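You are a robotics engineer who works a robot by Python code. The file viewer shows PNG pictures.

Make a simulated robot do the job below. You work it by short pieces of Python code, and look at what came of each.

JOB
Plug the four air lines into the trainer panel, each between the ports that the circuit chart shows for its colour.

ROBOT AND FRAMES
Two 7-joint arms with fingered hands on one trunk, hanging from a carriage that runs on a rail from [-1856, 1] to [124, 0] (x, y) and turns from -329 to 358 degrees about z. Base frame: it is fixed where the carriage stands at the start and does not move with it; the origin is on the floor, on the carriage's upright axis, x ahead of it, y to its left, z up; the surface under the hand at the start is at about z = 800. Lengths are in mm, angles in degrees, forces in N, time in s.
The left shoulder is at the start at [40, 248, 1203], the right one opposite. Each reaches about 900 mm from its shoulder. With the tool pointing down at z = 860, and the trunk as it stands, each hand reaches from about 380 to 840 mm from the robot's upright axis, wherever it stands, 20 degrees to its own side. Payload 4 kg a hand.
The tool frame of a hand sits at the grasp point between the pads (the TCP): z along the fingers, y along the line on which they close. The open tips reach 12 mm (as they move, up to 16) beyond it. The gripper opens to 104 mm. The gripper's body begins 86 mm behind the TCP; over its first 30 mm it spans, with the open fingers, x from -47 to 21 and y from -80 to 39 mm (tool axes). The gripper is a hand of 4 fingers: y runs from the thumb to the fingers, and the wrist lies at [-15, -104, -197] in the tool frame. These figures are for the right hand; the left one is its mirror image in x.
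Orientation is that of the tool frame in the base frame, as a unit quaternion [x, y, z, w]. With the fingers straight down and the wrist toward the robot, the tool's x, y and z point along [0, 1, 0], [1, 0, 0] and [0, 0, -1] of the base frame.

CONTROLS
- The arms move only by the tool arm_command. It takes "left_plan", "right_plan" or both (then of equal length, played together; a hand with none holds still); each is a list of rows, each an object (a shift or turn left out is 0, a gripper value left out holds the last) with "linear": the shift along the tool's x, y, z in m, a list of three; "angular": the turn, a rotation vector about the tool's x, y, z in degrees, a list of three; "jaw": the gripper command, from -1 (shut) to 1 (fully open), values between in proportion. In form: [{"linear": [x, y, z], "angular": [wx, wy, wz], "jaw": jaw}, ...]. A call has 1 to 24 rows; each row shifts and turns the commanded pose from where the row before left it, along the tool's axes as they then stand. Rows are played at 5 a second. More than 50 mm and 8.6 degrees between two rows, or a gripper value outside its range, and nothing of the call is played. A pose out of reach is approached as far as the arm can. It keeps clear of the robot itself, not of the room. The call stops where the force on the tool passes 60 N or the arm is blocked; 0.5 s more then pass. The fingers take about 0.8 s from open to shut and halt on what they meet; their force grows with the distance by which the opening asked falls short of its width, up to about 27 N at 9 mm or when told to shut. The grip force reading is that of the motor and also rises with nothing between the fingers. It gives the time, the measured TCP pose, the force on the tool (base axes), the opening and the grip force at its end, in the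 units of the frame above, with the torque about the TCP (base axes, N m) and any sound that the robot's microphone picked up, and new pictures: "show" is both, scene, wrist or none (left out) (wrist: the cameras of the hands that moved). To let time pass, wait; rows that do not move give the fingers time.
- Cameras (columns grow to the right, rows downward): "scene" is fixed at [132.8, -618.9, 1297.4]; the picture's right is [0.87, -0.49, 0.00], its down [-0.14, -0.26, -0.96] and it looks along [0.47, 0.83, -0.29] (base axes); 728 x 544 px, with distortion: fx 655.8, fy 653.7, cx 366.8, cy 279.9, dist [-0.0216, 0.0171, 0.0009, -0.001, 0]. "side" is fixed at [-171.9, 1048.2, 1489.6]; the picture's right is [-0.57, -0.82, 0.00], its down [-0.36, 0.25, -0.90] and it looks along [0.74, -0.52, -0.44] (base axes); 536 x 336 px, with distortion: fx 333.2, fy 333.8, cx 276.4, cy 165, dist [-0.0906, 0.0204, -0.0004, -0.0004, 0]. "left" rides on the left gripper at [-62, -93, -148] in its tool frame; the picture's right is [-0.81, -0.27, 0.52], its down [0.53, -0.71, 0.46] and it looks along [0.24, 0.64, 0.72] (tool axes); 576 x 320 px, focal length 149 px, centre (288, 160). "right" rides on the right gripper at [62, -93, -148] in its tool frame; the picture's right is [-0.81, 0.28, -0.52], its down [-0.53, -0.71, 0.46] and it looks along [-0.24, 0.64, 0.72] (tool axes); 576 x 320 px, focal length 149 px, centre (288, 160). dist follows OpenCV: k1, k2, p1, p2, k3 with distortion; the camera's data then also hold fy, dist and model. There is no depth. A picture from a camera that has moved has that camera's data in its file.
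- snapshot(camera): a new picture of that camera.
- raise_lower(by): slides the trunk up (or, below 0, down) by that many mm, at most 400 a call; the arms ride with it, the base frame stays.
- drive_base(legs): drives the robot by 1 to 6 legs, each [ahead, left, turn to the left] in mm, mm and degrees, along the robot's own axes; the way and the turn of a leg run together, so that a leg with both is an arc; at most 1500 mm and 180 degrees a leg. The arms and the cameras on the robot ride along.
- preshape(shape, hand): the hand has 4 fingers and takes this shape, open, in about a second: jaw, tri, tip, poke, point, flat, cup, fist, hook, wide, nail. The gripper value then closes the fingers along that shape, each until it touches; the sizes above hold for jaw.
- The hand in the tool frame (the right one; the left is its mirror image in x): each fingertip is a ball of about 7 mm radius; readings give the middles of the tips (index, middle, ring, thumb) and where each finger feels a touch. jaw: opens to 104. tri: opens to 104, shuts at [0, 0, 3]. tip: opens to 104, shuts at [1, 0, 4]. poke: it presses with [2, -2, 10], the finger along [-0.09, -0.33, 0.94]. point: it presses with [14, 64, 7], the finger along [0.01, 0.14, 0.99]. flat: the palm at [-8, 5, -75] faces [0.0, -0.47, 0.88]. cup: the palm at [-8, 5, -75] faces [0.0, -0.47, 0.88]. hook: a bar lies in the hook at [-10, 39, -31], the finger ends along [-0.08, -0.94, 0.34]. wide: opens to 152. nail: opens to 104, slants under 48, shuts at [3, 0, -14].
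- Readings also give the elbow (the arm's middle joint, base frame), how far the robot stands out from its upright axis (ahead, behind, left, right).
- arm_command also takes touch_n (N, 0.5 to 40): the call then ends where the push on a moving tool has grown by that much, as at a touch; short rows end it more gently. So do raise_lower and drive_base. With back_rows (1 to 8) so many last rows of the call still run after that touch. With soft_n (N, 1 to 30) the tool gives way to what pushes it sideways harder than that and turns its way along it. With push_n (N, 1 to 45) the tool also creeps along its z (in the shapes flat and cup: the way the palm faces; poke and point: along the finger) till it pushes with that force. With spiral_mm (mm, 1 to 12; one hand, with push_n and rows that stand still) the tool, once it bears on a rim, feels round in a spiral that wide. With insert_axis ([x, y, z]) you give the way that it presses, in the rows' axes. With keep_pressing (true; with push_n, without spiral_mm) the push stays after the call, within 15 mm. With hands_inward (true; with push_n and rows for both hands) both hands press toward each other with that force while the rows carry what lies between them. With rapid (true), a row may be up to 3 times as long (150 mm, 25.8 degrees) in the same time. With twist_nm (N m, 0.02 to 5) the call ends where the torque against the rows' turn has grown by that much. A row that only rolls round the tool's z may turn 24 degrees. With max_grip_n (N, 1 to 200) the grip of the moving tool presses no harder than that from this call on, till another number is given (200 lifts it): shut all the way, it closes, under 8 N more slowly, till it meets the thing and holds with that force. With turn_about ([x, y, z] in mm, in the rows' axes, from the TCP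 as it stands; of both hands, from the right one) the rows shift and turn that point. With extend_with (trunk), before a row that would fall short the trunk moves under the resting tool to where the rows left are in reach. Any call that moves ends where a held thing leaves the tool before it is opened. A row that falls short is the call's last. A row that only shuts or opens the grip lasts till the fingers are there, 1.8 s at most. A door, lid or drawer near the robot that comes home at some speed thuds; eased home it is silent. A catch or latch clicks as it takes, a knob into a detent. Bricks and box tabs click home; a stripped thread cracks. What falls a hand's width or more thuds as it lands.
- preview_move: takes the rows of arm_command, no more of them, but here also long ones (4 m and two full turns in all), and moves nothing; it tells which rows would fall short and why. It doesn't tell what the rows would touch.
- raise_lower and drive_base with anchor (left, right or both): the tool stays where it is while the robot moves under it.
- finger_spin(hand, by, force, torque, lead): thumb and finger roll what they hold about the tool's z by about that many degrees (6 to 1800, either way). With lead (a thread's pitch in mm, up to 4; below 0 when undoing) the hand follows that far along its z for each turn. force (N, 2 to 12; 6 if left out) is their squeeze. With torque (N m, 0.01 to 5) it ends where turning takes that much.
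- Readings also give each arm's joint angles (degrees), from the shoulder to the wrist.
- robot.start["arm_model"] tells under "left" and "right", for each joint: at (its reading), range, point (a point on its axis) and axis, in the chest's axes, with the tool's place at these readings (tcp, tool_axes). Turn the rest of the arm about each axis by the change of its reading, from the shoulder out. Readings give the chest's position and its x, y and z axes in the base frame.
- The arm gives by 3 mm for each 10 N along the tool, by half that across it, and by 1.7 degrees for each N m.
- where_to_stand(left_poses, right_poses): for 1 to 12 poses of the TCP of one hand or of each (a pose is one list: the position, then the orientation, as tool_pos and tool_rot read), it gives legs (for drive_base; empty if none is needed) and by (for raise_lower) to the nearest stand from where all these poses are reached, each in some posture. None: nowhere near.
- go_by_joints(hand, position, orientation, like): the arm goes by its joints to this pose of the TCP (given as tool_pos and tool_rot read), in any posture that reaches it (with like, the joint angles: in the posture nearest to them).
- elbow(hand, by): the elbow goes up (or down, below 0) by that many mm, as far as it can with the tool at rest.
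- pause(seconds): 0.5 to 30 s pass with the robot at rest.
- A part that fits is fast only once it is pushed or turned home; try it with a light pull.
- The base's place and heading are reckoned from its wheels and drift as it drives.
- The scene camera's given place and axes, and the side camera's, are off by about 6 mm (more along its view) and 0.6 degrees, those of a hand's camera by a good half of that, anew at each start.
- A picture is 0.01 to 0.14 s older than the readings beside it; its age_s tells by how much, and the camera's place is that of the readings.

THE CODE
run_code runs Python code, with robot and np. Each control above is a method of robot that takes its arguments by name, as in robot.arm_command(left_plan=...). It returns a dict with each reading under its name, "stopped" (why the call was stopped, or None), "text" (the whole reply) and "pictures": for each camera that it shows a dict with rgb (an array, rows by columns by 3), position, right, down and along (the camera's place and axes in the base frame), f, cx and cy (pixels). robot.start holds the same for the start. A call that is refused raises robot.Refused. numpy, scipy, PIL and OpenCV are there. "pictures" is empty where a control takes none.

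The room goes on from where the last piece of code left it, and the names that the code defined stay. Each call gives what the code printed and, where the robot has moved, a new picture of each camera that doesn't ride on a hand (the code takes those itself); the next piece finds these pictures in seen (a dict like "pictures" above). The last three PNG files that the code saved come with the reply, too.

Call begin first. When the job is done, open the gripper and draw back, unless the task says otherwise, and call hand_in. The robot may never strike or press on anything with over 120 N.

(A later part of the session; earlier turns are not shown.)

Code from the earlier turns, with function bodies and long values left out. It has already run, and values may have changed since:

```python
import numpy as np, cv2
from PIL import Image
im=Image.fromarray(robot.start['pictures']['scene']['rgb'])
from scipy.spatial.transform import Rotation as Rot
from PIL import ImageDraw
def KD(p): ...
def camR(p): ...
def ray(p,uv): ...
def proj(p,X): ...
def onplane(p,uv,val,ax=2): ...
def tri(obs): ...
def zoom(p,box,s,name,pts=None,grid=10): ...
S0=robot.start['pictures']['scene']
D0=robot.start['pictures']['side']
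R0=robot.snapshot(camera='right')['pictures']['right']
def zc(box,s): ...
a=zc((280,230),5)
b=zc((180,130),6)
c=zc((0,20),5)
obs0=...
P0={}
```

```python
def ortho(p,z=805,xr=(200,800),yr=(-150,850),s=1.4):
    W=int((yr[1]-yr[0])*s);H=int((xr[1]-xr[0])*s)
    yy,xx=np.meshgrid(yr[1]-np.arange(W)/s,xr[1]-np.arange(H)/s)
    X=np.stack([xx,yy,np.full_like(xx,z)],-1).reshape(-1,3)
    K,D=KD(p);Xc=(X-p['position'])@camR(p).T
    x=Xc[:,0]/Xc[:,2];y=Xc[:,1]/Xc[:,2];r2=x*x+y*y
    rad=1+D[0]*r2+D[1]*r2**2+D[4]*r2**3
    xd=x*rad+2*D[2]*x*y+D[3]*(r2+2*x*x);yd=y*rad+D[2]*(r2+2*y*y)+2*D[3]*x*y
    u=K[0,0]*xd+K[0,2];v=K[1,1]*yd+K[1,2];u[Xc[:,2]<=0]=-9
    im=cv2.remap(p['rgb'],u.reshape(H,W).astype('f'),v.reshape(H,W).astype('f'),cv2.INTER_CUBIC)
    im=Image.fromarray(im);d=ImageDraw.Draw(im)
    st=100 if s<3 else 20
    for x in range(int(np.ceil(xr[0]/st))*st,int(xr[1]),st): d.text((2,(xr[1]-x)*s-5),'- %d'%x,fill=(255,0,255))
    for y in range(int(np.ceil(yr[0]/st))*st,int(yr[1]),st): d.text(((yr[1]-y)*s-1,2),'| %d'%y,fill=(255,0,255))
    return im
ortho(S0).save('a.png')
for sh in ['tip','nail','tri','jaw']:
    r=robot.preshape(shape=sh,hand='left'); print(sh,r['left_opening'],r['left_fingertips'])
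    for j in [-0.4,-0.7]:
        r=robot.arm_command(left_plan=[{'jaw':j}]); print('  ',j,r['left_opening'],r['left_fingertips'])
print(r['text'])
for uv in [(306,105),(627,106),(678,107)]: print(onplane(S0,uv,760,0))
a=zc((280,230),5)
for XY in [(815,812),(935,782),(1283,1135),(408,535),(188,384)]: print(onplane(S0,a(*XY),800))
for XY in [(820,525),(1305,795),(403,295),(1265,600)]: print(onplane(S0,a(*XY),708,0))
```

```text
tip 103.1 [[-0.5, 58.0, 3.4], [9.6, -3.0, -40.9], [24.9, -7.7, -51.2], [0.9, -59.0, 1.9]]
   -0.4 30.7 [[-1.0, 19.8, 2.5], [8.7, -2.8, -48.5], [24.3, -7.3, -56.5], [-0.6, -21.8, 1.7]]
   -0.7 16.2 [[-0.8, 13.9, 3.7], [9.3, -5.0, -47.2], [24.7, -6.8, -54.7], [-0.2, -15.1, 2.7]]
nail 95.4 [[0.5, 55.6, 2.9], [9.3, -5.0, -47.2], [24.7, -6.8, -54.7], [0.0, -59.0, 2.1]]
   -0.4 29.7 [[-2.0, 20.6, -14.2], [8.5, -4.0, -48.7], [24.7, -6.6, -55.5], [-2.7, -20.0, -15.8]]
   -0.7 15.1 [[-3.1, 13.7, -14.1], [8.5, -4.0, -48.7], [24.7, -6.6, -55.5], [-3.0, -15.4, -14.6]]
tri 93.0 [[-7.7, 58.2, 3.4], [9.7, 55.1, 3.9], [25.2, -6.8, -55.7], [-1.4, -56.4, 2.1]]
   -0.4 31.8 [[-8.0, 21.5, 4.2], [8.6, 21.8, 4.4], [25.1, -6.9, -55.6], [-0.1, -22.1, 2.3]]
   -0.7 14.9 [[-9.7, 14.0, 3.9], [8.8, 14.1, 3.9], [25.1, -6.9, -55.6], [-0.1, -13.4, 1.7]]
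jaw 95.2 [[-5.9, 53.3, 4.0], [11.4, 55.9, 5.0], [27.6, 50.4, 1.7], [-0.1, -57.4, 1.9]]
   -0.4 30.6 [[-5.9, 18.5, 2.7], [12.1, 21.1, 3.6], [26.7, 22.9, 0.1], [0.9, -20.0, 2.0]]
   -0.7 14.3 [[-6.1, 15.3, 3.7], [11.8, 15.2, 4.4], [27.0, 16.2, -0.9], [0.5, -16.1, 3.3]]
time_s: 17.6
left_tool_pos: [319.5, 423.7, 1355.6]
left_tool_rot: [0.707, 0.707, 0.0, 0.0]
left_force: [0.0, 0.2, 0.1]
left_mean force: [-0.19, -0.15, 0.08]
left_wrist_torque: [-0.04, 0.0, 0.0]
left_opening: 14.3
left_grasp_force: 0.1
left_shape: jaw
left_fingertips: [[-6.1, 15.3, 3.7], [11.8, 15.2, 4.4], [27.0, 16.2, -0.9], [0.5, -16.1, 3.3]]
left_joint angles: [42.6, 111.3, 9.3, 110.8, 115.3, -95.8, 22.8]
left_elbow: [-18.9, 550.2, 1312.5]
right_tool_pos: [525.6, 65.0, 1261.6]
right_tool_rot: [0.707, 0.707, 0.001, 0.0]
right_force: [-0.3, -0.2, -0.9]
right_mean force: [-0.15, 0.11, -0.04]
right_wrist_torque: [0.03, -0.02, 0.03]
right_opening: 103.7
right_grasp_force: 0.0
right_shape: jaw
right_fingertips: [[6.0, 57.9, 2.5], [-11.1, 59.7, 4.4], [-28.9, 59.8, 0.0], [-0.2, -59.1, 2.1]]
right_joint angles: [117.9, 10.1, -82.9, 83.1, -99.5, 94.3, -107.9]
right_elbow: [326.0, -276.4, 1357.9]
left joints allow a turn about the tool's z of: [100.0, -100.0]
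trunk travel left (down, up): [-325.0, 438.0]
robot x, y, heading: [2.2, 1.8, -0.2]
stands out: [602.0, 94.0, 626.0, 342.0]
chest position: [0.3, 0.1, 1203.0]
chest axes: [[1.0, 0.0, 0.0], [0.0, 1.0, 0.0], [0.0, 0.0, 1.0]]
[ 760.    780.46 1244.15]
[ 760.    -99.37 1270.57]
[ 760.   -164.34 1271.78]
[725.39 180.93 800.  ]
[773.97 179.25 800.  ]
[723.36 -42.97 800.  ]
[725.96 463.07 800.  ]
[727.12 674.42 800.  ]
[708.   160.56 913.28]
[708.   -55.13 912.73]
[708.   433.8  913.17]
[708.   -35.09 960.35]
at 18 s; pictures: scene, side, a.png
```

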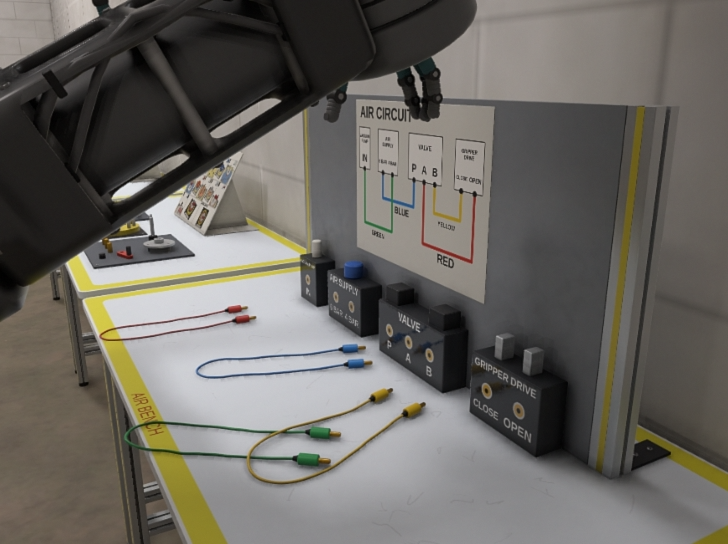

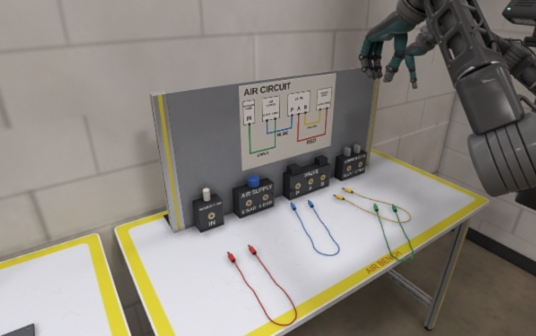

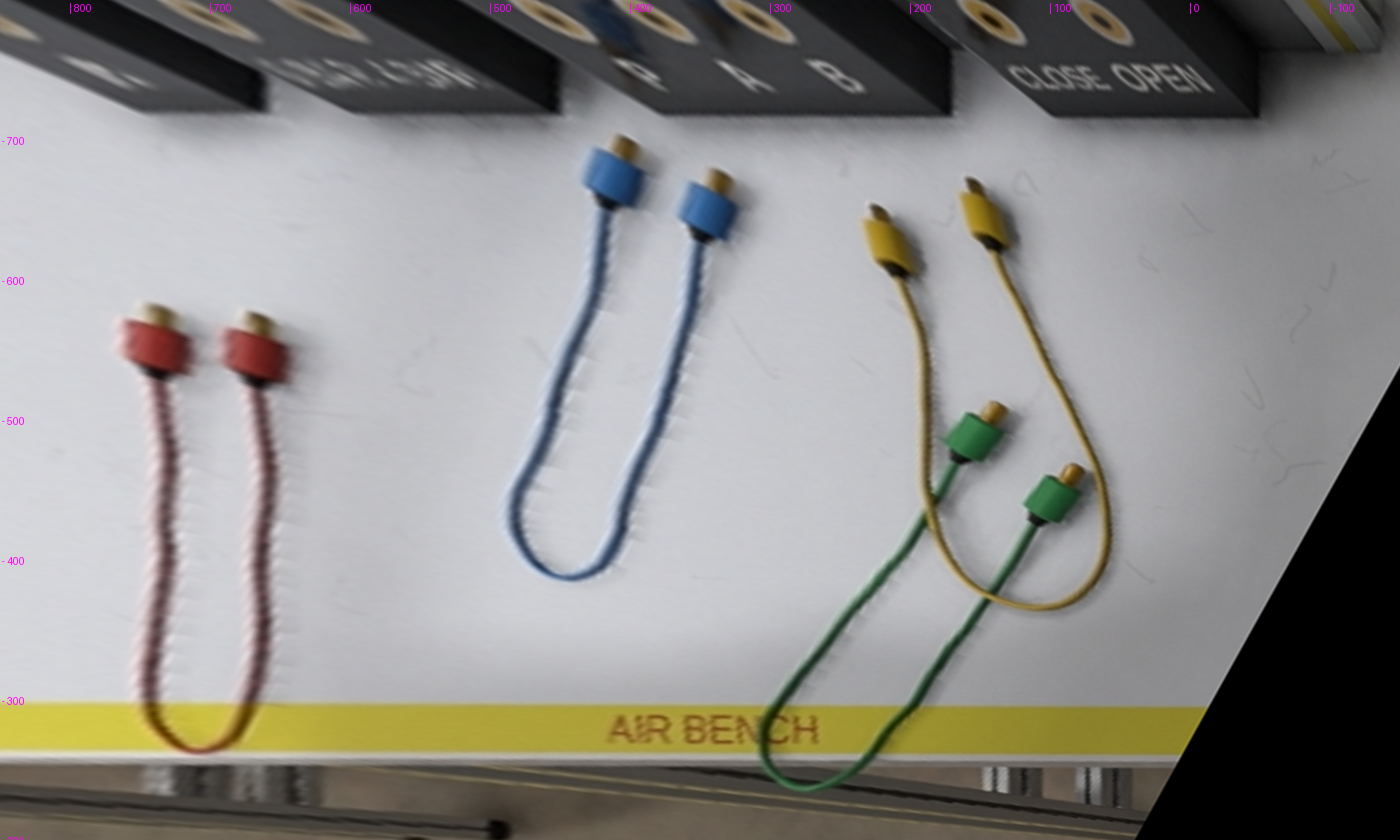

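```python
from scipy.optimize import least_squares
AM=robot.start['arm_model']
def fk(hand,q,full=False):
    m=AM[hand];T=np.eye(4);pts=[]
    for i in range(7):
        p=np.array(m['point'][i]);ax=np.array(m['axis'][i]);ax=ax/np.linalg.norm(ax)
        pts.append(T[:3,:3]@p+T[:3,3])
        R=Rot.from_rotvec(ax*np.radians(q[i]-m['at'][i])).as_matrix()
        Ti=np.eye(4);Ti[:3,:3]=R;Ti[:3,3]=p-R@p;T=T@Ti
    pos=T[:3,:3]@np.array(m['tcp'])+T[:3,3];R=T[:3,:3]@np.array(m['tool_axes']).T
    return (pos,R,np.array(pts)) if full else (pos,R)
def ori(hand,yaw,tilt):
    a=np.array([np.cos(np.radians(yaw)),np.sin(np.radians(yaw)),0]);Z=np.array([0,0,1.]);t=np.radians(tilt)
    z=np.sin(t)*a-np.cos(t)*Z;x=np.cos(t)*a+np.sin(t)*Z
    if hand=='left':x=-x
    return np.array([x,np.cross(z,x),z]).T
def ik(hand,pos,R,chest=(0,0,1203),head=0,q0=None,n=6):
    C=Rot.from_euler('z',head,degrees=True).as_matrix()
    p=C.T@(np.array(pos)-chest);Rr=C.T@R;rg=np.array(AM[hand]['range']);mid=rg.mean(1);hw=(rg[:,1]-rg[:,0])/2
    out=[];rs=np.random.RandomState(0)
    for k in range(n):
        s=np.array(q0 if q0 is not None else AM[hand]['at'],float) if k==0 else mid+hw*rs.uniform(-.7,.7,7)
        def f(q):
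            P,Q=fk(hand,q);return np.r_[P-p,Rot.from_matrix(Q@Rr.T).as_rotvec()*300,0.5*((q-mid)/hw)**3]
        r=least_squares(f,np.clip(s,rg[:,0]+1,rg[:,1]-1),bounds=(rg[:,0],rg[:,1]),max_nfev=60)
        e=np.linalg.norm(r.fun[:6]);el=C@fk(hand,r.x,True)[2][3]+chest
        out.append((r.cost,e,r.x.round(0),el.round(0)))
    out.sort(key=lambda t:t[0]);return out
def Q(R): return list(Rot.from_matrix(R).as_quat())
import time
t=time.time()
for hand in ['left','right']:
  for ch in [(0,0,1203),(120,0,1203)]:
    for y in [-8,212,490,702]:
        o=ik(hand,(692,y,858),ori(hand,0,35),ch,n=3)[0];print(hand,ch,y,round(o[1],1),o[2],o[3])
print(time.time()-t)
poses=[[692,y,858]+Q(ori('left',0,35)) for y in [-8,212,490,702]]
print(robot.where_to_stand(left_poses=poses)['text'])
```

```text
left (0, 0, 1203) -8 0.0 [ 63. -17. -68.  32.   3. -92. 151.] [ 313.  124. 1075.]
left (0, 0, 1203) 212 0.0 [ 35.   3. -27.  74. -30. -91. 121.] [249. 249. 953.]
left (0, 0, 1203) 490 0.0 [ 30.  16.   2.  74. -22. -70.  97.] [223. 338. 948.]
left (0, 0, 1203) 702 0.0 [ 49.  26.  23.  37. -22. -45.  76.] [ 275.  401. 1036.]
left (120, 0, 1203) -8 0.0 [  30.  -15.  -44.   74.  -40. -108.  135.] [332. 143. 947.]
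left (120, 0, 1203) 212 0.0 [ 13.  -1. -21. 103. -43. -95. 111.] [258. 232. 893.]
left (120, 0, 1203) 490 0.0 [  8.  15.  10. 103. -20. -77.  92.] [236. 337. 899.]
left (120, 0, 1203) 702 0.0 [ 19.  27.  28.  76.  -4. -60.  72.] [277. 407. 944.]
right (0, 0, 1203) -8 0.0 [  79.  -13. -112.   39. -129.   88.  -15.] [ 341. -148. 1130.]
right (0, 0, 1203) 212 112.6 [  70.  -23.  -90.   37. -153.   89.  -17.] [ 309.  -93. 1103.]
right (0, 0, 1203) 490 313.5 [  69.  -23.  -90.   49. -153.   78.  -12.] [ 308.  -93. 1100.]
right (0, 0, 1203) 702 480.5 [  68.  -23.  -90.   53. -153.   68.  -10.] [ 306.  -93. 1097.]
right (120, 0, 1203) -8 0.0 [  87.   -2. -117.   77. -122.   99.    8.] [ 482. -207. 1170.]
right (120, 0, 1203) 212 70.6 [  65.  -23.  -90.   51. -155.  104.   -9.] [ 419.  -93. 1081.]
right (120, 0, 1203) 490 284.9 [  65.  -23.  -90.   59. -154.   88.   -7.] [ 419.  -93. 1081.]
right (120, 0, 1203) 702 455.9 [  64.  -23.  -90.   61. -155.   74.   -6.] [ 417.  -93. 1076.]
14.139285564422607
legs: [[120.7, -0.1, 0.0]]
by: -200.0
at 18 s; pictures: scene, side
```

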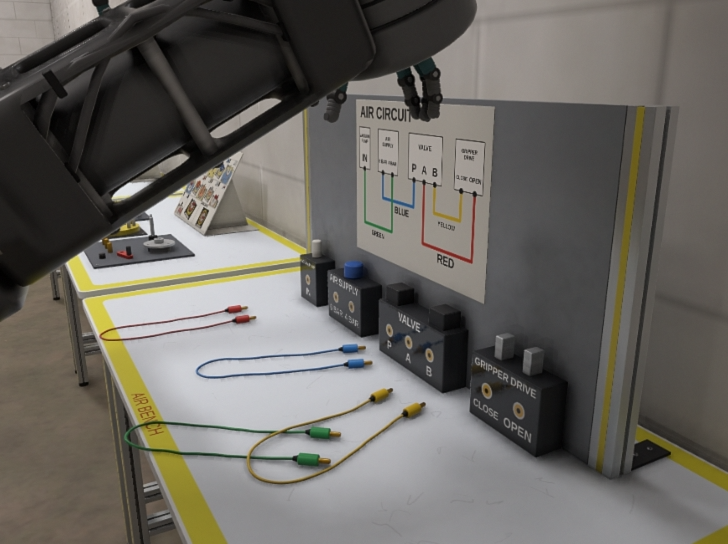

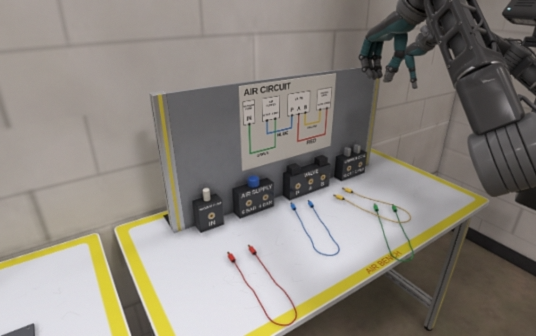

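```python
def oriR(hand,yaw,tilt,roll=0):
    a=np.array([np.cos(np.radians(yaw)),np.sin(np.radians(yaw)),0])
    return Rot.from_rotvec(a*np.radians(roll)).as_matrix()@ori(hand,yaw,tilt)
T=[((690,-8,858),0),((690,212,858),0),((690,490,858),0),((690,702,858),0),((480,146,810),-39),((435,92,810),-39),((613,209,810),16),((632,142,810),15),((661,398,810),-22),((550,730,810),0)]
for ch,hd in [((0,0,1203),0),((60,0,1203),-15),((100,0,1230),-20),((30,0,1203),-25)]:
    print(ch,hd)
    for p,yw in T:
        o=ik('left',p,ori('left',yw,30),ch,hd,q0=[35,3,-27,74,-30,-91,121],n=1)[0];print('  ',p,round(o[1],1),o[2],o[3])
```

```text
(0, 0, 1203) 0
   (690, -8, 858) 0.0 [ 68. -20. -76.  25.  17. -91. 149.] [ 316.  111. 1098.]
   (690, 212, 858) 0.0 [ 37.   1. -25.  71. -30. -93. 116.] [257. 240. 960.]
   (690, 490, 858) 0.0 [ 33.  15.   2.  72. -23. -74.  93.] [235. 335. 957.]
   (690, 702, 858) 0.0 [ 53.  28.  18.  32. -22. -48.  77.] [ 283.  408. 1055.]
   (480, 146, 810) 0.0 [ -1.  22. -33. 121. -20. -81.  99.] [ 62. 354. 896.]
   (435, 92, 810) 0.0 [ -4.  17. -41. 124. -29. -86. 102.] [ 43. 325. 886.]
   (613, 209, 810) 0.0 [  26.   -7.  -19.   76.  -44. -101.  127.] [207. 201. 927.]
   (632, 142, 810) 0.0 [  35.   -9.  -28.   63.  -38. -103.  136.] [243. 183. 957.]
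   (661, 398, 810) 0.0 [ 19.  22.  -8.  85.  -6. -67.  88.] [169. 367. 929.]
   (550, 730, 810) 0.0 [ 16.  35.  21.  68.   1. -56.  77.] [137. 442. 960.]
(60, 0, 1203) -15
   (690, -8, 858) 0.0 [  30.  -11.  -23.   77.  -46. -108.  126.] [319. 113. 942.]
   (690, 212, 858) 0.0 [ 13.  -1.  -1. 103. -44. -96. 103.] [262. 197. 894.]
   (690, 490, 858) 0.0 [  2.  27.  22. 101. -11. -83.  95.] [241. 371. 920.]
   (690, 702, 858) 0.0 [  9.  38.  39.  72.   0. -63.  75.] [277. 423. 967.]
   (480, 146, 810) 0.0 [-18.  44. -31. 139. -21. -89. 125.] [170. 451. 964.]
   (435, 92, 810) 0.0 [-19.  32. -40. 138. -36. -94. 120.] [135. 398. 925.]
   (613, 209, 810) 0.0 [   5.   -7.   -3.  105.  -55. -102.  118.] [207. 175. 885.]
   (632, 142, 810) 0.0 [  11.   -9.   -9.   95.  -56. -105.  124.] [236. 150. 895.]
   (661, 398, 810) 0.0 [-11.  24.  18. 110.  -4. -70.  87.] [172. 374. 911.]
   (550, 730, 810) 0.0 [-12.  27.  57.  87.   9. -58.  66.] [168. 404. 928.]
(100, 0, 1230) -20
   (690, -8, 858) 0.0 [  18.  -11.  -19.   88.  -53. -107.  124.] [317. 109. 938.]
   (690, 212, 858) 0.0 [  2.  -1.   3. 112. -45. -95. 105.] [259. 204. 907.]
   (690, 490, 858) 0.0 [-11.  21.  33. 109. -11. -80.  95.] [238. 356. 934.]
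   (690, 702, 858) 0.0 [ -7.  34.  52.  79.   5. -61.  75.] [280. 415. 975.]
   (480, 146, 810) 0.0 [-26.  51. -36. 140. -28. -90. 139.] [ 238.  472. 1025.]
   (435, 92, 810) 0.0 [-24.  38. -46. 139. -41. -96. 134.] [201. 424. 977.]
   (613, 209, 810) 0.0 [  -6.   -7.   -0.  112.  -54. -101.  122.] [206. 187. 906.]
   (632, 142, 810) 0.0 [   1.   -9.   -6.  104.  -57. -104.  126.] [236. 157. 910.]
   (661, 398, 810) 0.0 [-24.  18.  27. 116.  -4. -64.  88.] [167. 361. 942.]
   (550, 730, 810) 0.0 [-22.  21.  66.  89.  14. -53.  64.] [178. 388. 954.]
(30, 0, 1203) -25
   (690, -8, 858) 0.0 [  27.   -9.   -9.   82.  -52. -105.  120.] [303.  88. 930.]
   (690, 212, 858) 0.0 [ 11.   0.  12. 106. -45. -94. 100.] [258. 176. 891.]
   (690, 490, 858) 0.0 [ -1.  23.  39. 101. -13. -80.  89.] [248. 331. 911.]
   (690, 702, 858) 0.0 [  3.  39.  56.  69.  -1. -61.  69.] [293. 397. 967.]
   (480, 146, 810) 0.0 [-32.  45. -15. 141. -20. -87. 128.] [176. 453. 989.]
   (435, 92, 810) 0.0 [-22.  41. -34. 141. -29. -98. 131.] [190. 421. 957.]
   (613, 209, 810) 0.0 [   3.   -6.   10.  108.  -54. -101.  116.] [204. 160. 882.]
   (632, 142, 810) 0.0 [  10.   -8.    4.   99.  -57. -103.  121.] [230. 133. 891.]
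   (661, 398, 810) 0.0 [-16.  20.  33. 110.  -2. -68.  83.] [172. 345. 907.]
   (550, 730, 810) 0.0 [-15.  25.  71.  83.  10. -57.  61.] [185. 384. 929.]
at 18 s; pictures: none, as the robot has not moved
```

```python
ST={'r':r}
def upd(r): ST['r']=r; return r
def pose(hand,r=None):
    r=r or ST['r'];return np.array(r[hand+'_tool_pos'],float),Rot.from_quat(r[hand+'_tool_rot']).as_matrix()
def rows_between(p0,R0,p1,R1,step=30,astep=6,jaw=None,n=None):
    rv=Rot.from_matrix(R0.T@R1).as_rotvec();d=np.array(p1,float)-p0
    n=n or int(max(1,np.ceil(np.linalg.norm(d)/step),np.ceil(np.degrees(np.linalg.norm(rv))/astep)))
    rows=[];R=R0.copy()
    for i in range(n):
        row={'linear':[float(v) for v in R.T@d/n/1000],'angular':[float(v) for v in np.degrees(rv)/n]}
        if jaw is not None: row['jaw']=jaw
        rows.append(row);R=R@Rot.from_rotvec(rv/n).as_matrix()
    return rows
def brief(r,hand='left'):
    t=r['text'].split('\n')
    extra=[l for l in t if not any(l.startswith(k) for k in ['time_s','left_','right_','trunk tr','robot x','stands','chest','left joints allow','right joints allow'])]
    print('t',r['time_s'],'pos',r[hand+'_tool_pos'],'F',r.get(hand+'_mean force',r[hand+'_force']),'T',r[hand+'_wrist_torque'],'op',r[hand+'_opening'],'g',r[hand+'_grasp_force'],'q',r[hand+'_joint angles'],'el',r[hand+'_elbow'],'ch',r['chest position'][2],'stop',r['stopped'],extra,[l for l in t if 'touch' in l and l not in extra])
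def move(hand,p1,R1=None,step=30,astep=6,jaw=None,quiet=False,**kw):
    p0,R0=pose(hand);R1=R0 if R1 is None else R1
    rows=rows_between(p0,R0,p1,R1,step,astep,jaw)
    for i in range(0,len(rows),24):
        r=upd(robot.arm_command(**{hand+'_plan':rows[i:i+24]},**kw))
        if r['stopped']: break
    p,R=pose(hand)
    if not quiet or r['stopped']:
        brief(r,hand);print('   err',p-p1,'ang',round(np.degrees(Rot.from_matrix(R.T@R1).magnitude()),2))
    return r
def prev(hand,p1,R1=None):
    p0,R0=pose(hand);R1=R0 if R1 is None else R1
    rows=rows_between(p0,R0,p1,R1,n=12);print(robot.preview_move(**{hand+'_plan':rows})['text'])
prev('right',(480,-40,1400))
prev('left',(480,450,1100),ori('left',0,30))
```

```text
every row is in reach
right fingertips at the last pose, as now bent (base frame): [[538.0, -34.0, 1397.0], [539.0, -51.0, 1396.0], [540.0, -68.0, 1400.0], [421.0, -40.0, 1398.0]]
every row is in reach
left fingertips at the last pose, as now bent (base frame): [[488.0, 466.0, 1099.0], [473.0, 466.0, 1090.0], [457.0, 467.0, 1086.0], [482.0, 435.0, 1097.0]]
at 18 s; pictures: scene, side
```

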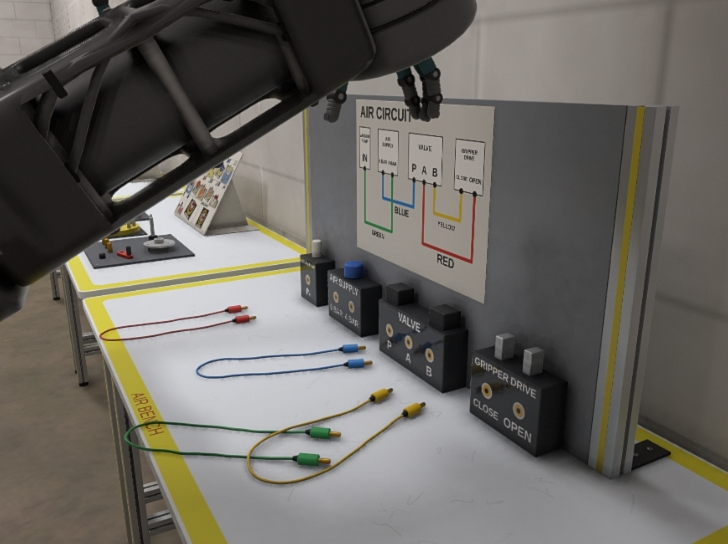

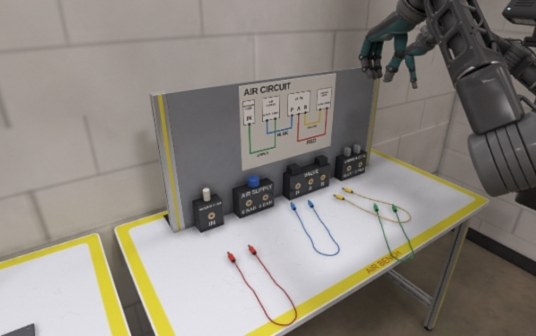

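```python
move('right',(480,-40,1400))
r=upd(robot.drive_base(legs=[[0,0,-12]]));print(r['text'])
upd(robot.preshape(shape='tip',hand='left'))
move('left',(480,450,1100),ori('left',0,30))
def snap(c): return robot.snapshot(camera=c)['pictures'][c]
L=snap('left');zoom(L,(0,0,576,320),2,'a.png',grid=20)
```

```text
t 19.3 pos [480.6, -41.6, 1400.8] F [0.2, -0.8, 0.2] T [0.03, -0.01, -0.02] op 103.8 g 0.0 q [130.6, 21.4, -77.6, 81.6, -88.6, 103.9, -119.2] el [272.2, -339.9, 1411.6] ch 1202.7 stop None [] []
   err [ 0.6 -1.6  0.8] ang 0.14
time_s: 20.6
left_tool_pos: [400.8, 347.9, 1355.6]
left_tool_rot: [0.778, 0.628, 0.0, 0.0]
left_force: [0.1, -0.5, -0.2]
left_wrist_torque: [-0.02, 0.01, 0.0]
left_opening: 15.8
left_grasp_force: 0.1
left_shape: jaw
left_fingertips: [[-6.1, 15.3, 3.7], [11.8, 15.2, 4.4], [27.0, 16.2, -0.9], [0.5, -16.1, 3.3]]
left_joint angles: [42.5, 111.3, 9.3, 110.7, 115.3, -95.8, 22.8]
left_elbow: [96.1, 539.1, 1313.7]
right_tool_pos: [461.8, -141.2, 1398.6]
right_tool_rot: [0.778, 0.628, 0.001, -0.001]
right_force: [0.5, -0.1, -0.5]
right_wrist_torque: [-0.03, 0.01, 0.01]
right_opening: 103.8
right_grasp_force: 0.0
right_shape: jaw
right_fingertips: [[6.0, 57.9, 2.5], [-11.1, 59.7, 4.4], [-28.9, 59.8, 0.0], [-0.2, -59.1, 2.1]]
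right_joint angles: [130.6, 21.4, -77.6, 81.6, -88.6, 103.9, -119.2]
right_elbow: [195.8, -389.1, 1412.1]
trunk travel left (down, up): [-325.0, 438.0]
robot x, y, heading: [-1.7, -1.7, -12.1]
stands out: [557.0, 94.0, 626.0, 414.0]
chest position: [0.2, 0.2, 1202.7]
chest axes: [[0.9777, -0.21, -0.0001], [0.21, 0.9777, 0.0001], [0.0001, -0.0001, 1.0]]
t 25.6 pos [479.6, 450.6, 1100.1] F [0.6, -0.9, 0.1] T [0.02, -0.02, 0.01] op 98.3 g 0.1 q [53.1, 113.9, -47.6, 137.3, 59.3, -91.3, 142.2] el [80.9, 549.4, 1284.8] ch 1202.7 stop None [] []
   err [-0.4  0.6  0.1] ang 0.17
at 26 s; pictures: scene, side, a.png
```

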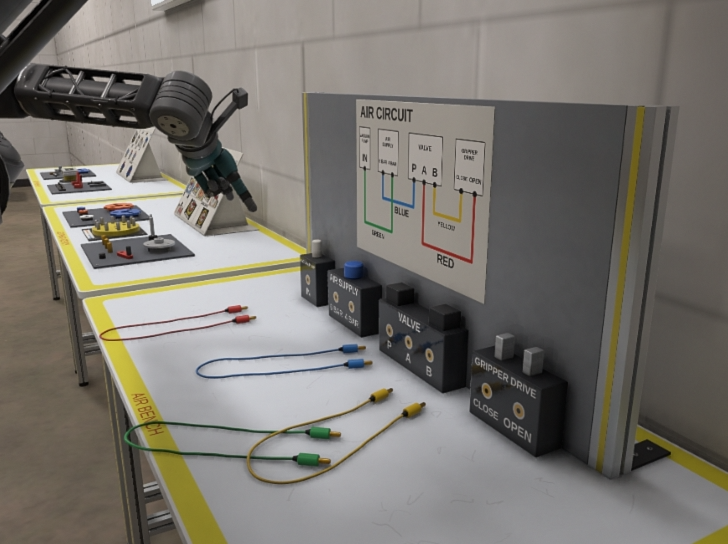

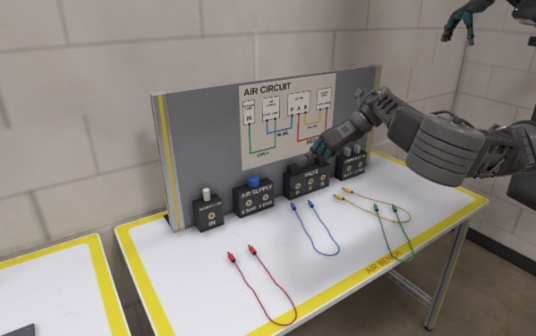

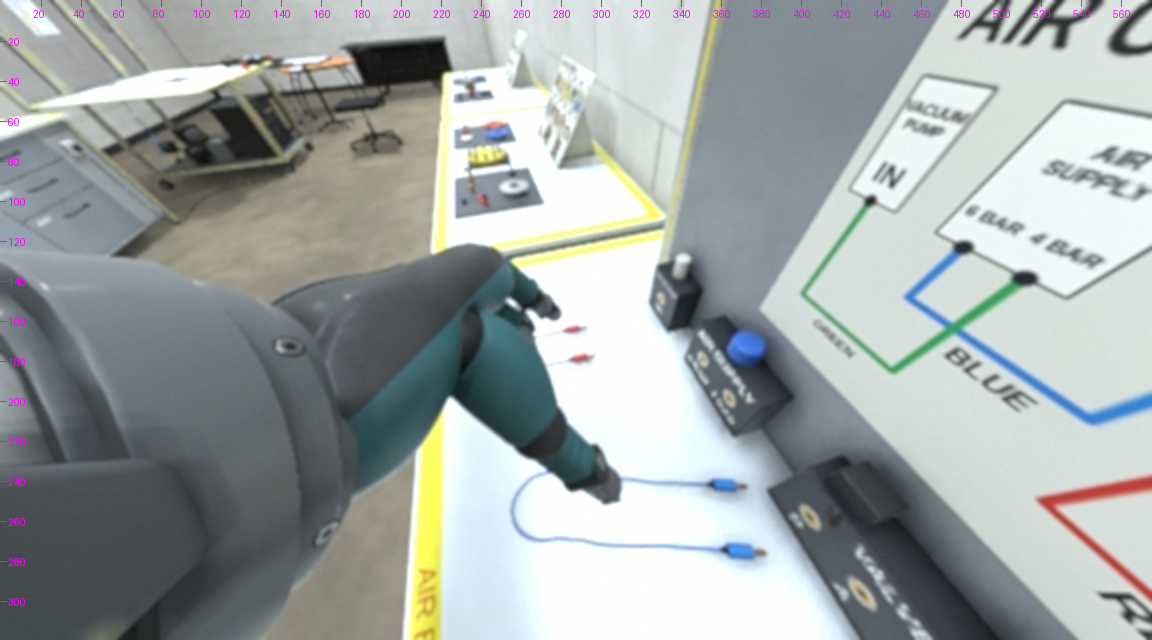

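```python
r=upd(robot.elbow(hand='left',by=-200));brief(r)
CAL=[]
def cal(tag=''):
    r=robot.snapshot(camera='left');L=r['pictures']['left'];S=snap('scene');D=snap('side')
    CAL.append({'L':L,'S':S,'D':D,'r':ST['r'],'tag':tag});return L
cal()
move('left',(570,620,940),ori('left',0,45),jaw=-0.3);cal()
move('left',(600,470,900),ori('left',0,45));cal()
ims=[zoom(c['L'],(0,0,576,320),2,None,grid=20) for c in CAL[1:]]
def stack(ims,name,cols=1):
    w=max(i.size[0] for i in ims);h=max(i.size[1] for i in ims);rows=(len(ims)+cols-1)//cols
    o=Image.new('RGB',(w*cols,h*rows))
    for k,i in enumerate(ims): o.paste(i,((k%cols)*w,(k//cols)*h))
    o.save(name)
stack(ims,'a.png')
```

```text
t 28.5 pos [479.6, 450.1, 1100.1] F [0.8, 0.0, 0.1] T [-0.01, 0.04, 0.02] op 98.3 g 0.1 q [142.9, 110.5, -123.4, 137.3, 40.6, -113.8, 123.0] el [119.6, 551.8, 1120.9] ch 1202.0 stop None ['left hand out of reach, approached as far as the arm can: row 1'] []
t 30.8 pos [570.7, 619.9, 939.5] F [-0.1, 0.3, 0.9] T [-0.01, -0.03, 0.0] op 36.1 g 0.1 q [121.0, 113.3, -132.0, 106.4, 20.2, -58.6, 137.0] el [73.5, 553.5, 1129.8] ch 1204.1 stop None [] []
   err [ 0.7 -0.1 -0.5] ang 0.35
t 32.5 pos [599.3, 471.5, 899.8] F [-0.5, -0.7, 0.2] T [0.02, -0.03, 0.0] op 36.1 g 0.1 q [102.3, 88.7, -131.6, 114.0, 17.5, -73.3, 170.5] el [192.6, 544.0, 1191.1] ch 1203.7 stop None [] []
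   err [-0.7  1.5 -0.2] ang 0.49
at 33 s; pictures: scene, side, a.png
```

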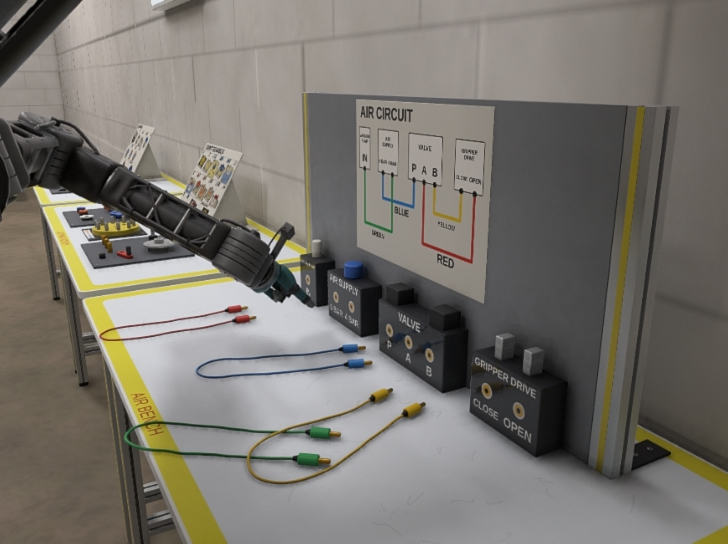

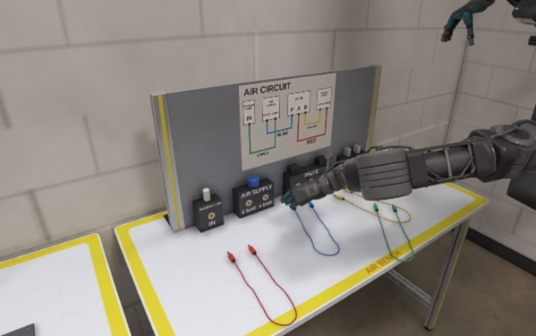

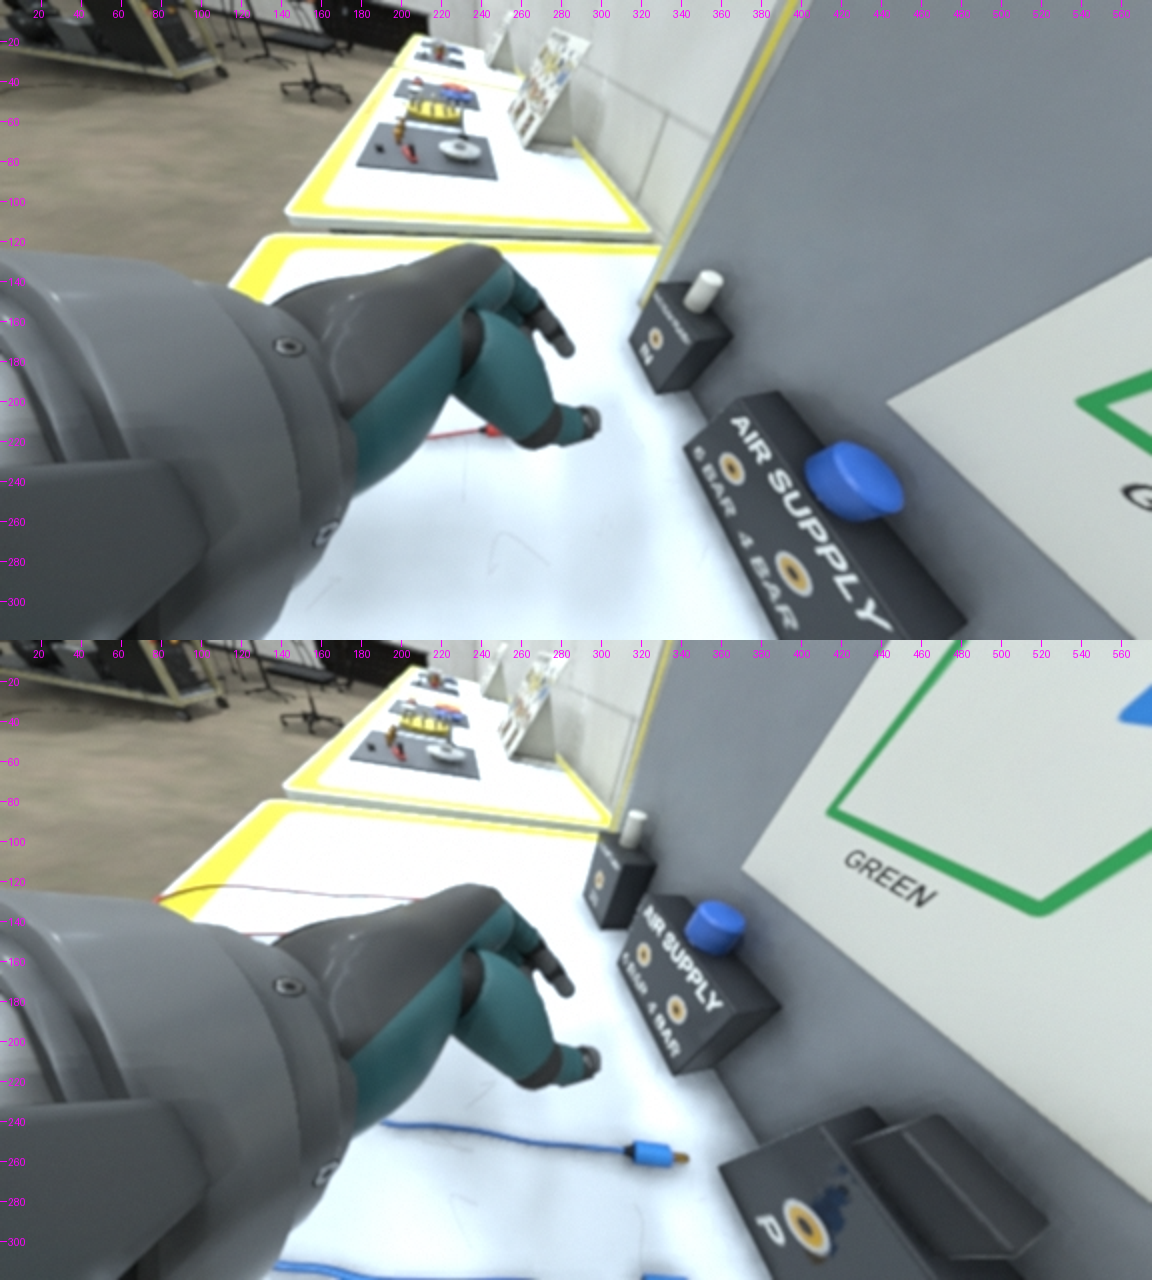

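```python
move('left',(570,500,980),ori('left',0,35))
o=ik('left',(570,500,980),ori('left',0,35),(0,0,1203),-12,q0=[20,10,0,90,-25,-80,100],n=1)[0];print(o)
r=upd(robot.go_by_joints(hand='left',position=[570,500,980],orientation=Q(ori('left',0,35)),like=[float(v) for v in o[2]]));brief(r)
```

```text
t 33.8 pos [571.9, 498.0, 979.1] F [0.0, 0.0, 0.2] T [-0.02, -0.03, 0.01] op 36.1 g 0.1 q [108.4, 100.0, -118.0, 119.1, 33.3, -81.8, 141.5] el [135.5, 556.2, 1179.4] ch 1203.7 stop None [] []
   err [ 1.9 -2.  -0.9] ang 0.47
(np.float64(0.04711887024529508), np.float64(0.0009866478879506776), array([ 12.,  12.,  34., 119., -19., -91.,  71.]), array([197., 298., 902.]))
t 39.0 pos [571.0, 499.9, 981.3] F [0.6, 0.5, 0.3] T [-0.01, -0.04, 0.03] op 36.1 g 0.0 q [-17.5, 55.9, 25.4, 119.5, 15.3, -92.5, 116.7] el [127.2, 509.0, 1031.4] ch 1204.0 stop None [] []
at 39 s; pictures: scene, side
```

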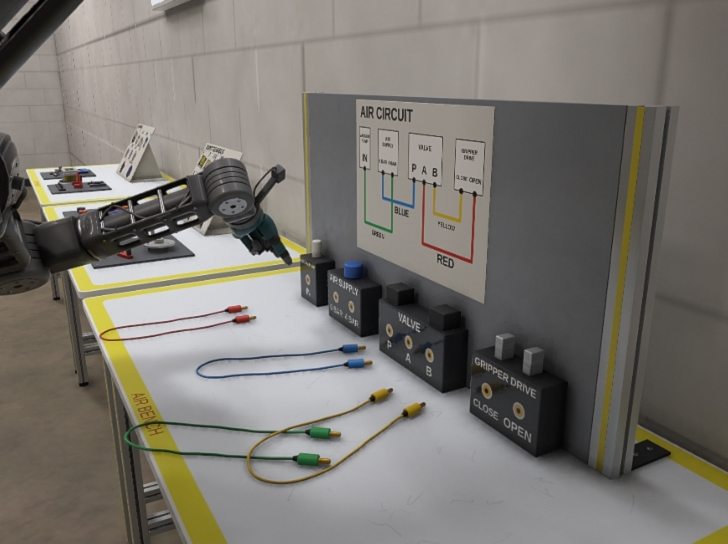

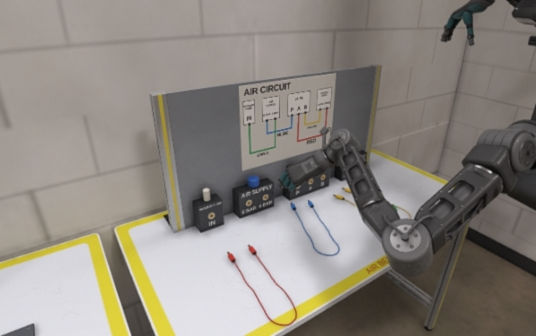

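```python
for p,R in [((640,710,880),ori('left',0,35)),((640,560,880),ori('left',0,35)),((610,450,900),oriR('left',-25,40,15)),((640,340,880),ori('left',0,35)),((610,220,880),ori('left',10,35))]:
    r=move('left',p,R)
    if r['stopped']:break
    cal()
stack([zoom(c['L'],(200,60,520,320),2,None,grid=20) for c in CAL[3:]],'a.png',cols=2)
```

```text
t 41.3 pos [637.2, 710.6, 879.7] F [-0.7, 0.4, 0.2] T [0.01, -0.04, 0.0] op 36.1 g 0.1 q [-1.9, 59.5, 14.9, 70.2, 20.6, -55.2, 101.6] el [174.9, 504.2, 1046.4] ch 1204.8 stop None [] []
   err [-2.8  0.6 -0.3] ang 0.18
t 43.0 pos [640.9, 559.9, 879.5] F [-0.6, 0.0, 0.9] T [0.01, 0.02, 0.0] op 36.1 g 0.0 q [-3.6, 54.0, 8.8, 93.4, 9.7, -73.6, 116.5] el [162.8, 492.6, 1016.9] ch 1204.1 stop None [] []
   err [ 0.9 -0.1 -0.5] ang 0.16
t 44.8 pos [610.9, 449.6, 897.0] F [-1.0, -0.7, -0.3] T [-0.01, 0.03, 0.01] op 36.1 g 0.1 q [-24.9, 54.2, 13.4, 114.9, -5.0, -59.5, 116.1] el [97.4, 507.1, 1025.3] ch 1204.2 stop None [] []
   err [ 0.9 -0.4 -3. ] ang 0.55
t 46.2 pos [639.4, 340.3, 883.2] F [-0.2, 0.1, -0.2] T [-0.02, -0.05, 0.01] op 36.1 g 0.0 q [11.8, 36.5, -11.4, 106.5, -9.2, -97.4, 122.4] el [214.0, 400.0, 952.9] ch 1204.3 stop None [] []
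   err [-0.6  0.3  3.2] ang 0.26
t 47.7 pos [610.4, 219.9, 879.6] F [0.2, -0.6, -0.4] T [0.02, -0.03, 0.02] op 36.1 g 0.1 q [20.6, 21.3, -24.8, 103.2, -24.3, -114.9, 131.3] el [243.5, 308.0, 926.1] ch 1204.1 stop None [] []
   err [ 0.4 -0.1 -0.4] ang 0.06
at 48 s; pictures: scene, side, a.png
```

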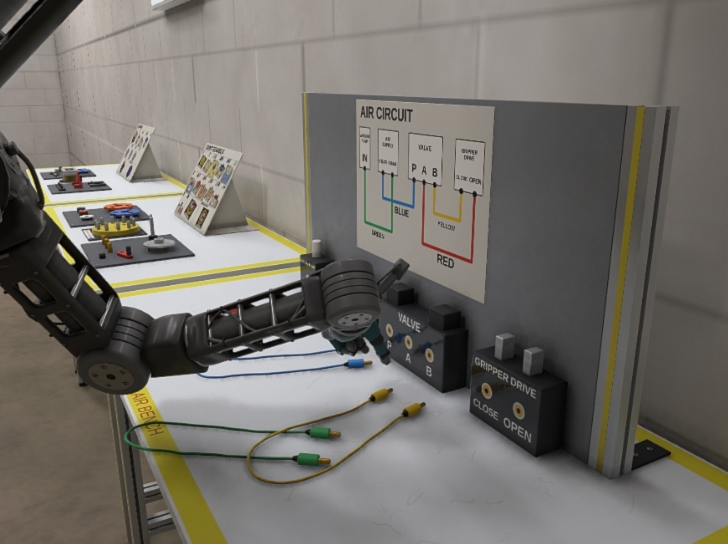

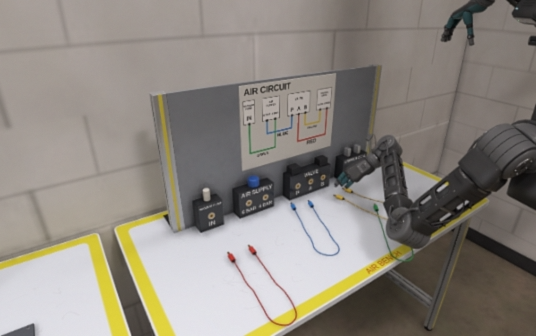

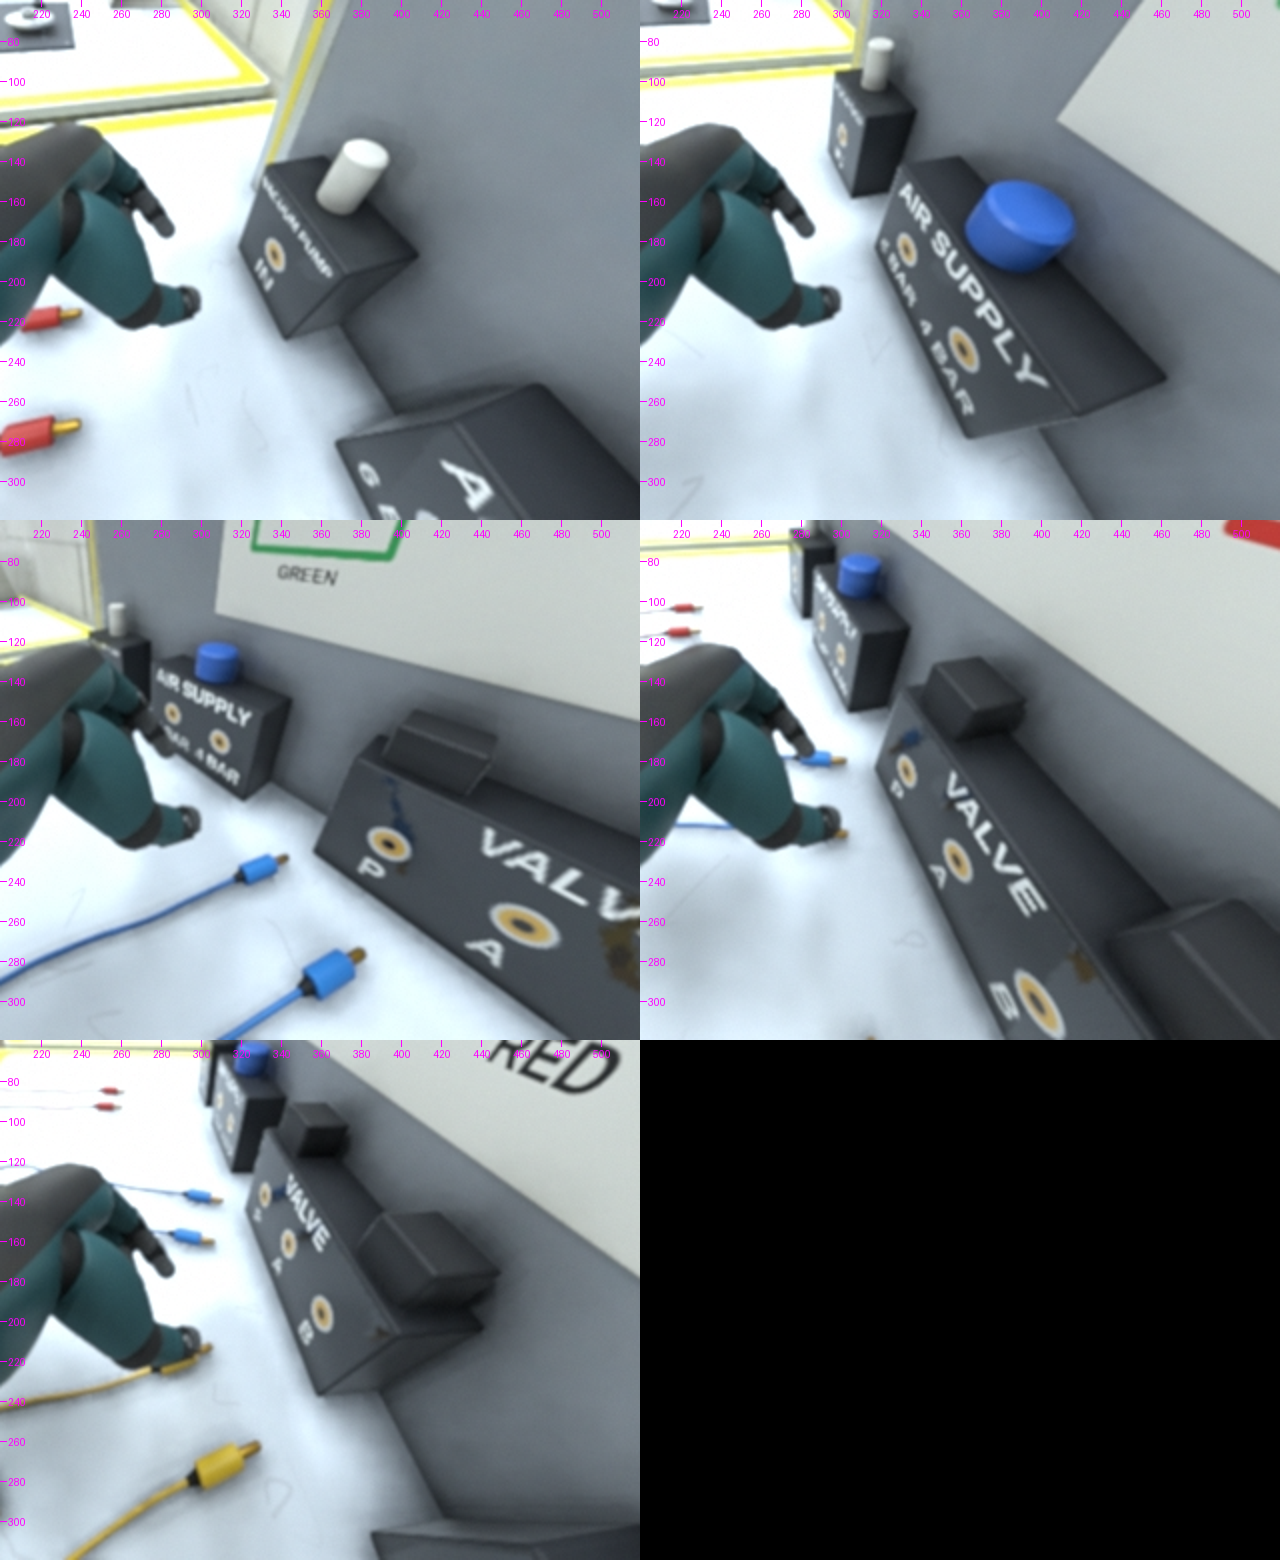

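```python
T=[((690,-8,858),0,-20),((690,62,858),0,-20),((690,212,858),0,0),((690,490,858),0,0),((690,702,858),0,0),((480,146,810),-39,0),((435,92,810),-39,0),((613,209,810),16,0),((632,142,810),15,0),((661,398,810),-22,0),((550,730,810),0,0)]
for ch,hd in [((0,0,1270),-12),((0,0,1330),-12)]:
    print(ch,hd)
    for p,yw,rl in T:
        o=ik('left',p,oriR('left',yw,35,rl),ch,hd,q0=[35,3,-27,74,-30,-91,121],n=1)[0];print('  ',p,round(o[1],1),o[2],o[3])
r=robot.snapshot(camera='left');print(r.keys())
for c in CAL:
    p,R=pose('left',c['r']);print(R.T@(c['L']['position']-p),R.T@c['L']['along'])
```

```text
(0, 0, 1270) -12
   (690, -8, 858) 0.0 [ 34.  -3. -27.  66. -21. -88. 144.] [ 284.  159. 1019.]
   (690, 62, 858) 0.0 [ 27.   0. -19.  76. -23. -87. 135.] [260. 189. 995.]
   (690, 212, 858) 0.0 [ 21.   8. -13.  81. -36. -86. 123.] [239. 241. 980.]
   (690, 490, 858) 0.0 [ 13.  25.  12.  79. -18. -66. 105.] [214. 355. 993.]
   (690, 702, 858) 0.0 [ 28.  37.  28.  44.  -9. -42.  81.] [ 272.  406. 1061.]
   (480, 146, 810) 0.0 [-10.  40. -35. 120. -23. -73. 128.] [ 113.  428. 1009.]
   (435, 92, 810) 0.0 [-13.  30. -38. 121. -34. -78. 126.] [ 79. 385. 981.]
   (613, 209, 810) 0.0 [ 13.  -3.  -7.  81. -50. -92. 134.] [189. 193. 962.]
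   (632, 142, 810) 0.0 [ 21.  -5. -14.  71. -49. -95. 141.] [223. 167. 980.]
   (661, 398, 810) 0.0 [  1.  24.   8.  88.  -9. -54.  94.] [153. 360. 976.]
   (550, 730, 810) 0.0 [ -3.  33.  40.  67.   5. -42.  79.] [ 140.  422. 1008.]
(0, 0, 1330) -12
   (690, -8, 858) 0.0 [ 34.  -4. -29.  55. -21. -80. 149.] [ 283.  155. 1079.]
   (690, 62, 858) 0.0 [ 27.   0. -20.  67. -24. -79. 140.] [ 257.  189. 1054.]
   (690, 212, 858) 0.0 [ 21.   8. -15.  71. -36. -80. 130.] [ 239.  241. 1040.]
   (690, 490, 858) 0.0 [ 15.  19.  16.  69. -26. -56. 105.] [ 219.  322. 1044.]
   (690, 702, 858) 0.0 [ 39.  37.  32.  19. -24. -26.  86.] [ 307.  403. 1154.]
   (480, 146, 810) 0.0 [ -8.  38. -39. 110. -27. -67. 135.] [ 116.  417. 1061.]
   (435, 92, 810) 0.0 [-10.  31. -44. 111. -35. -73. 135.] [  95.  385. 1041.]
   (613, 209, 810) 0.0 [ 15.  -1.  -9.  70. -48. -87. 143.] [ 197.  199. 1024.]
   (632, 142, 810) 0.0 [ 23.  -5. -15.  58. -47. -89. 149.] [ 234.  168. 1045.]
   (661, 398, 810) 0.0 [  2.  24.   4.  78. -13. -45. 101.] [ 160.  356. 1036.]
   (550, 730, 810) 0.0 [ -2.  37.  30.  53.   3. -31.  89.] [ 153.  433. 1079.]
dict_keys(['stopped', 'text', 'taken', 'pictures'])
[ -61.92  -94.76 -146.57] [0.24 0.65 0.72]
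[ -61.58  -92.92 -147.41] [0.24 0.64 0.72]
[ -62.77  -93.86 -146.67] [0.24 0.64 0.72]
[ -61.87  -93.35 -147.38] [0.24 0.64 0.72]
[ -62.5   -93.71 -147.09] [0.25 0.64 0.72]
[ -63.98  -92.4  -149.63] [0.24 0.64 0.72]
[ -61.9   -93.11 -148.46] [0.24 0.64 0.73]
[ -61.62  -93.37 -148.44] [0.24 0.64 0.72]
at 48 s; pictures: none, as the robot has not moved
```

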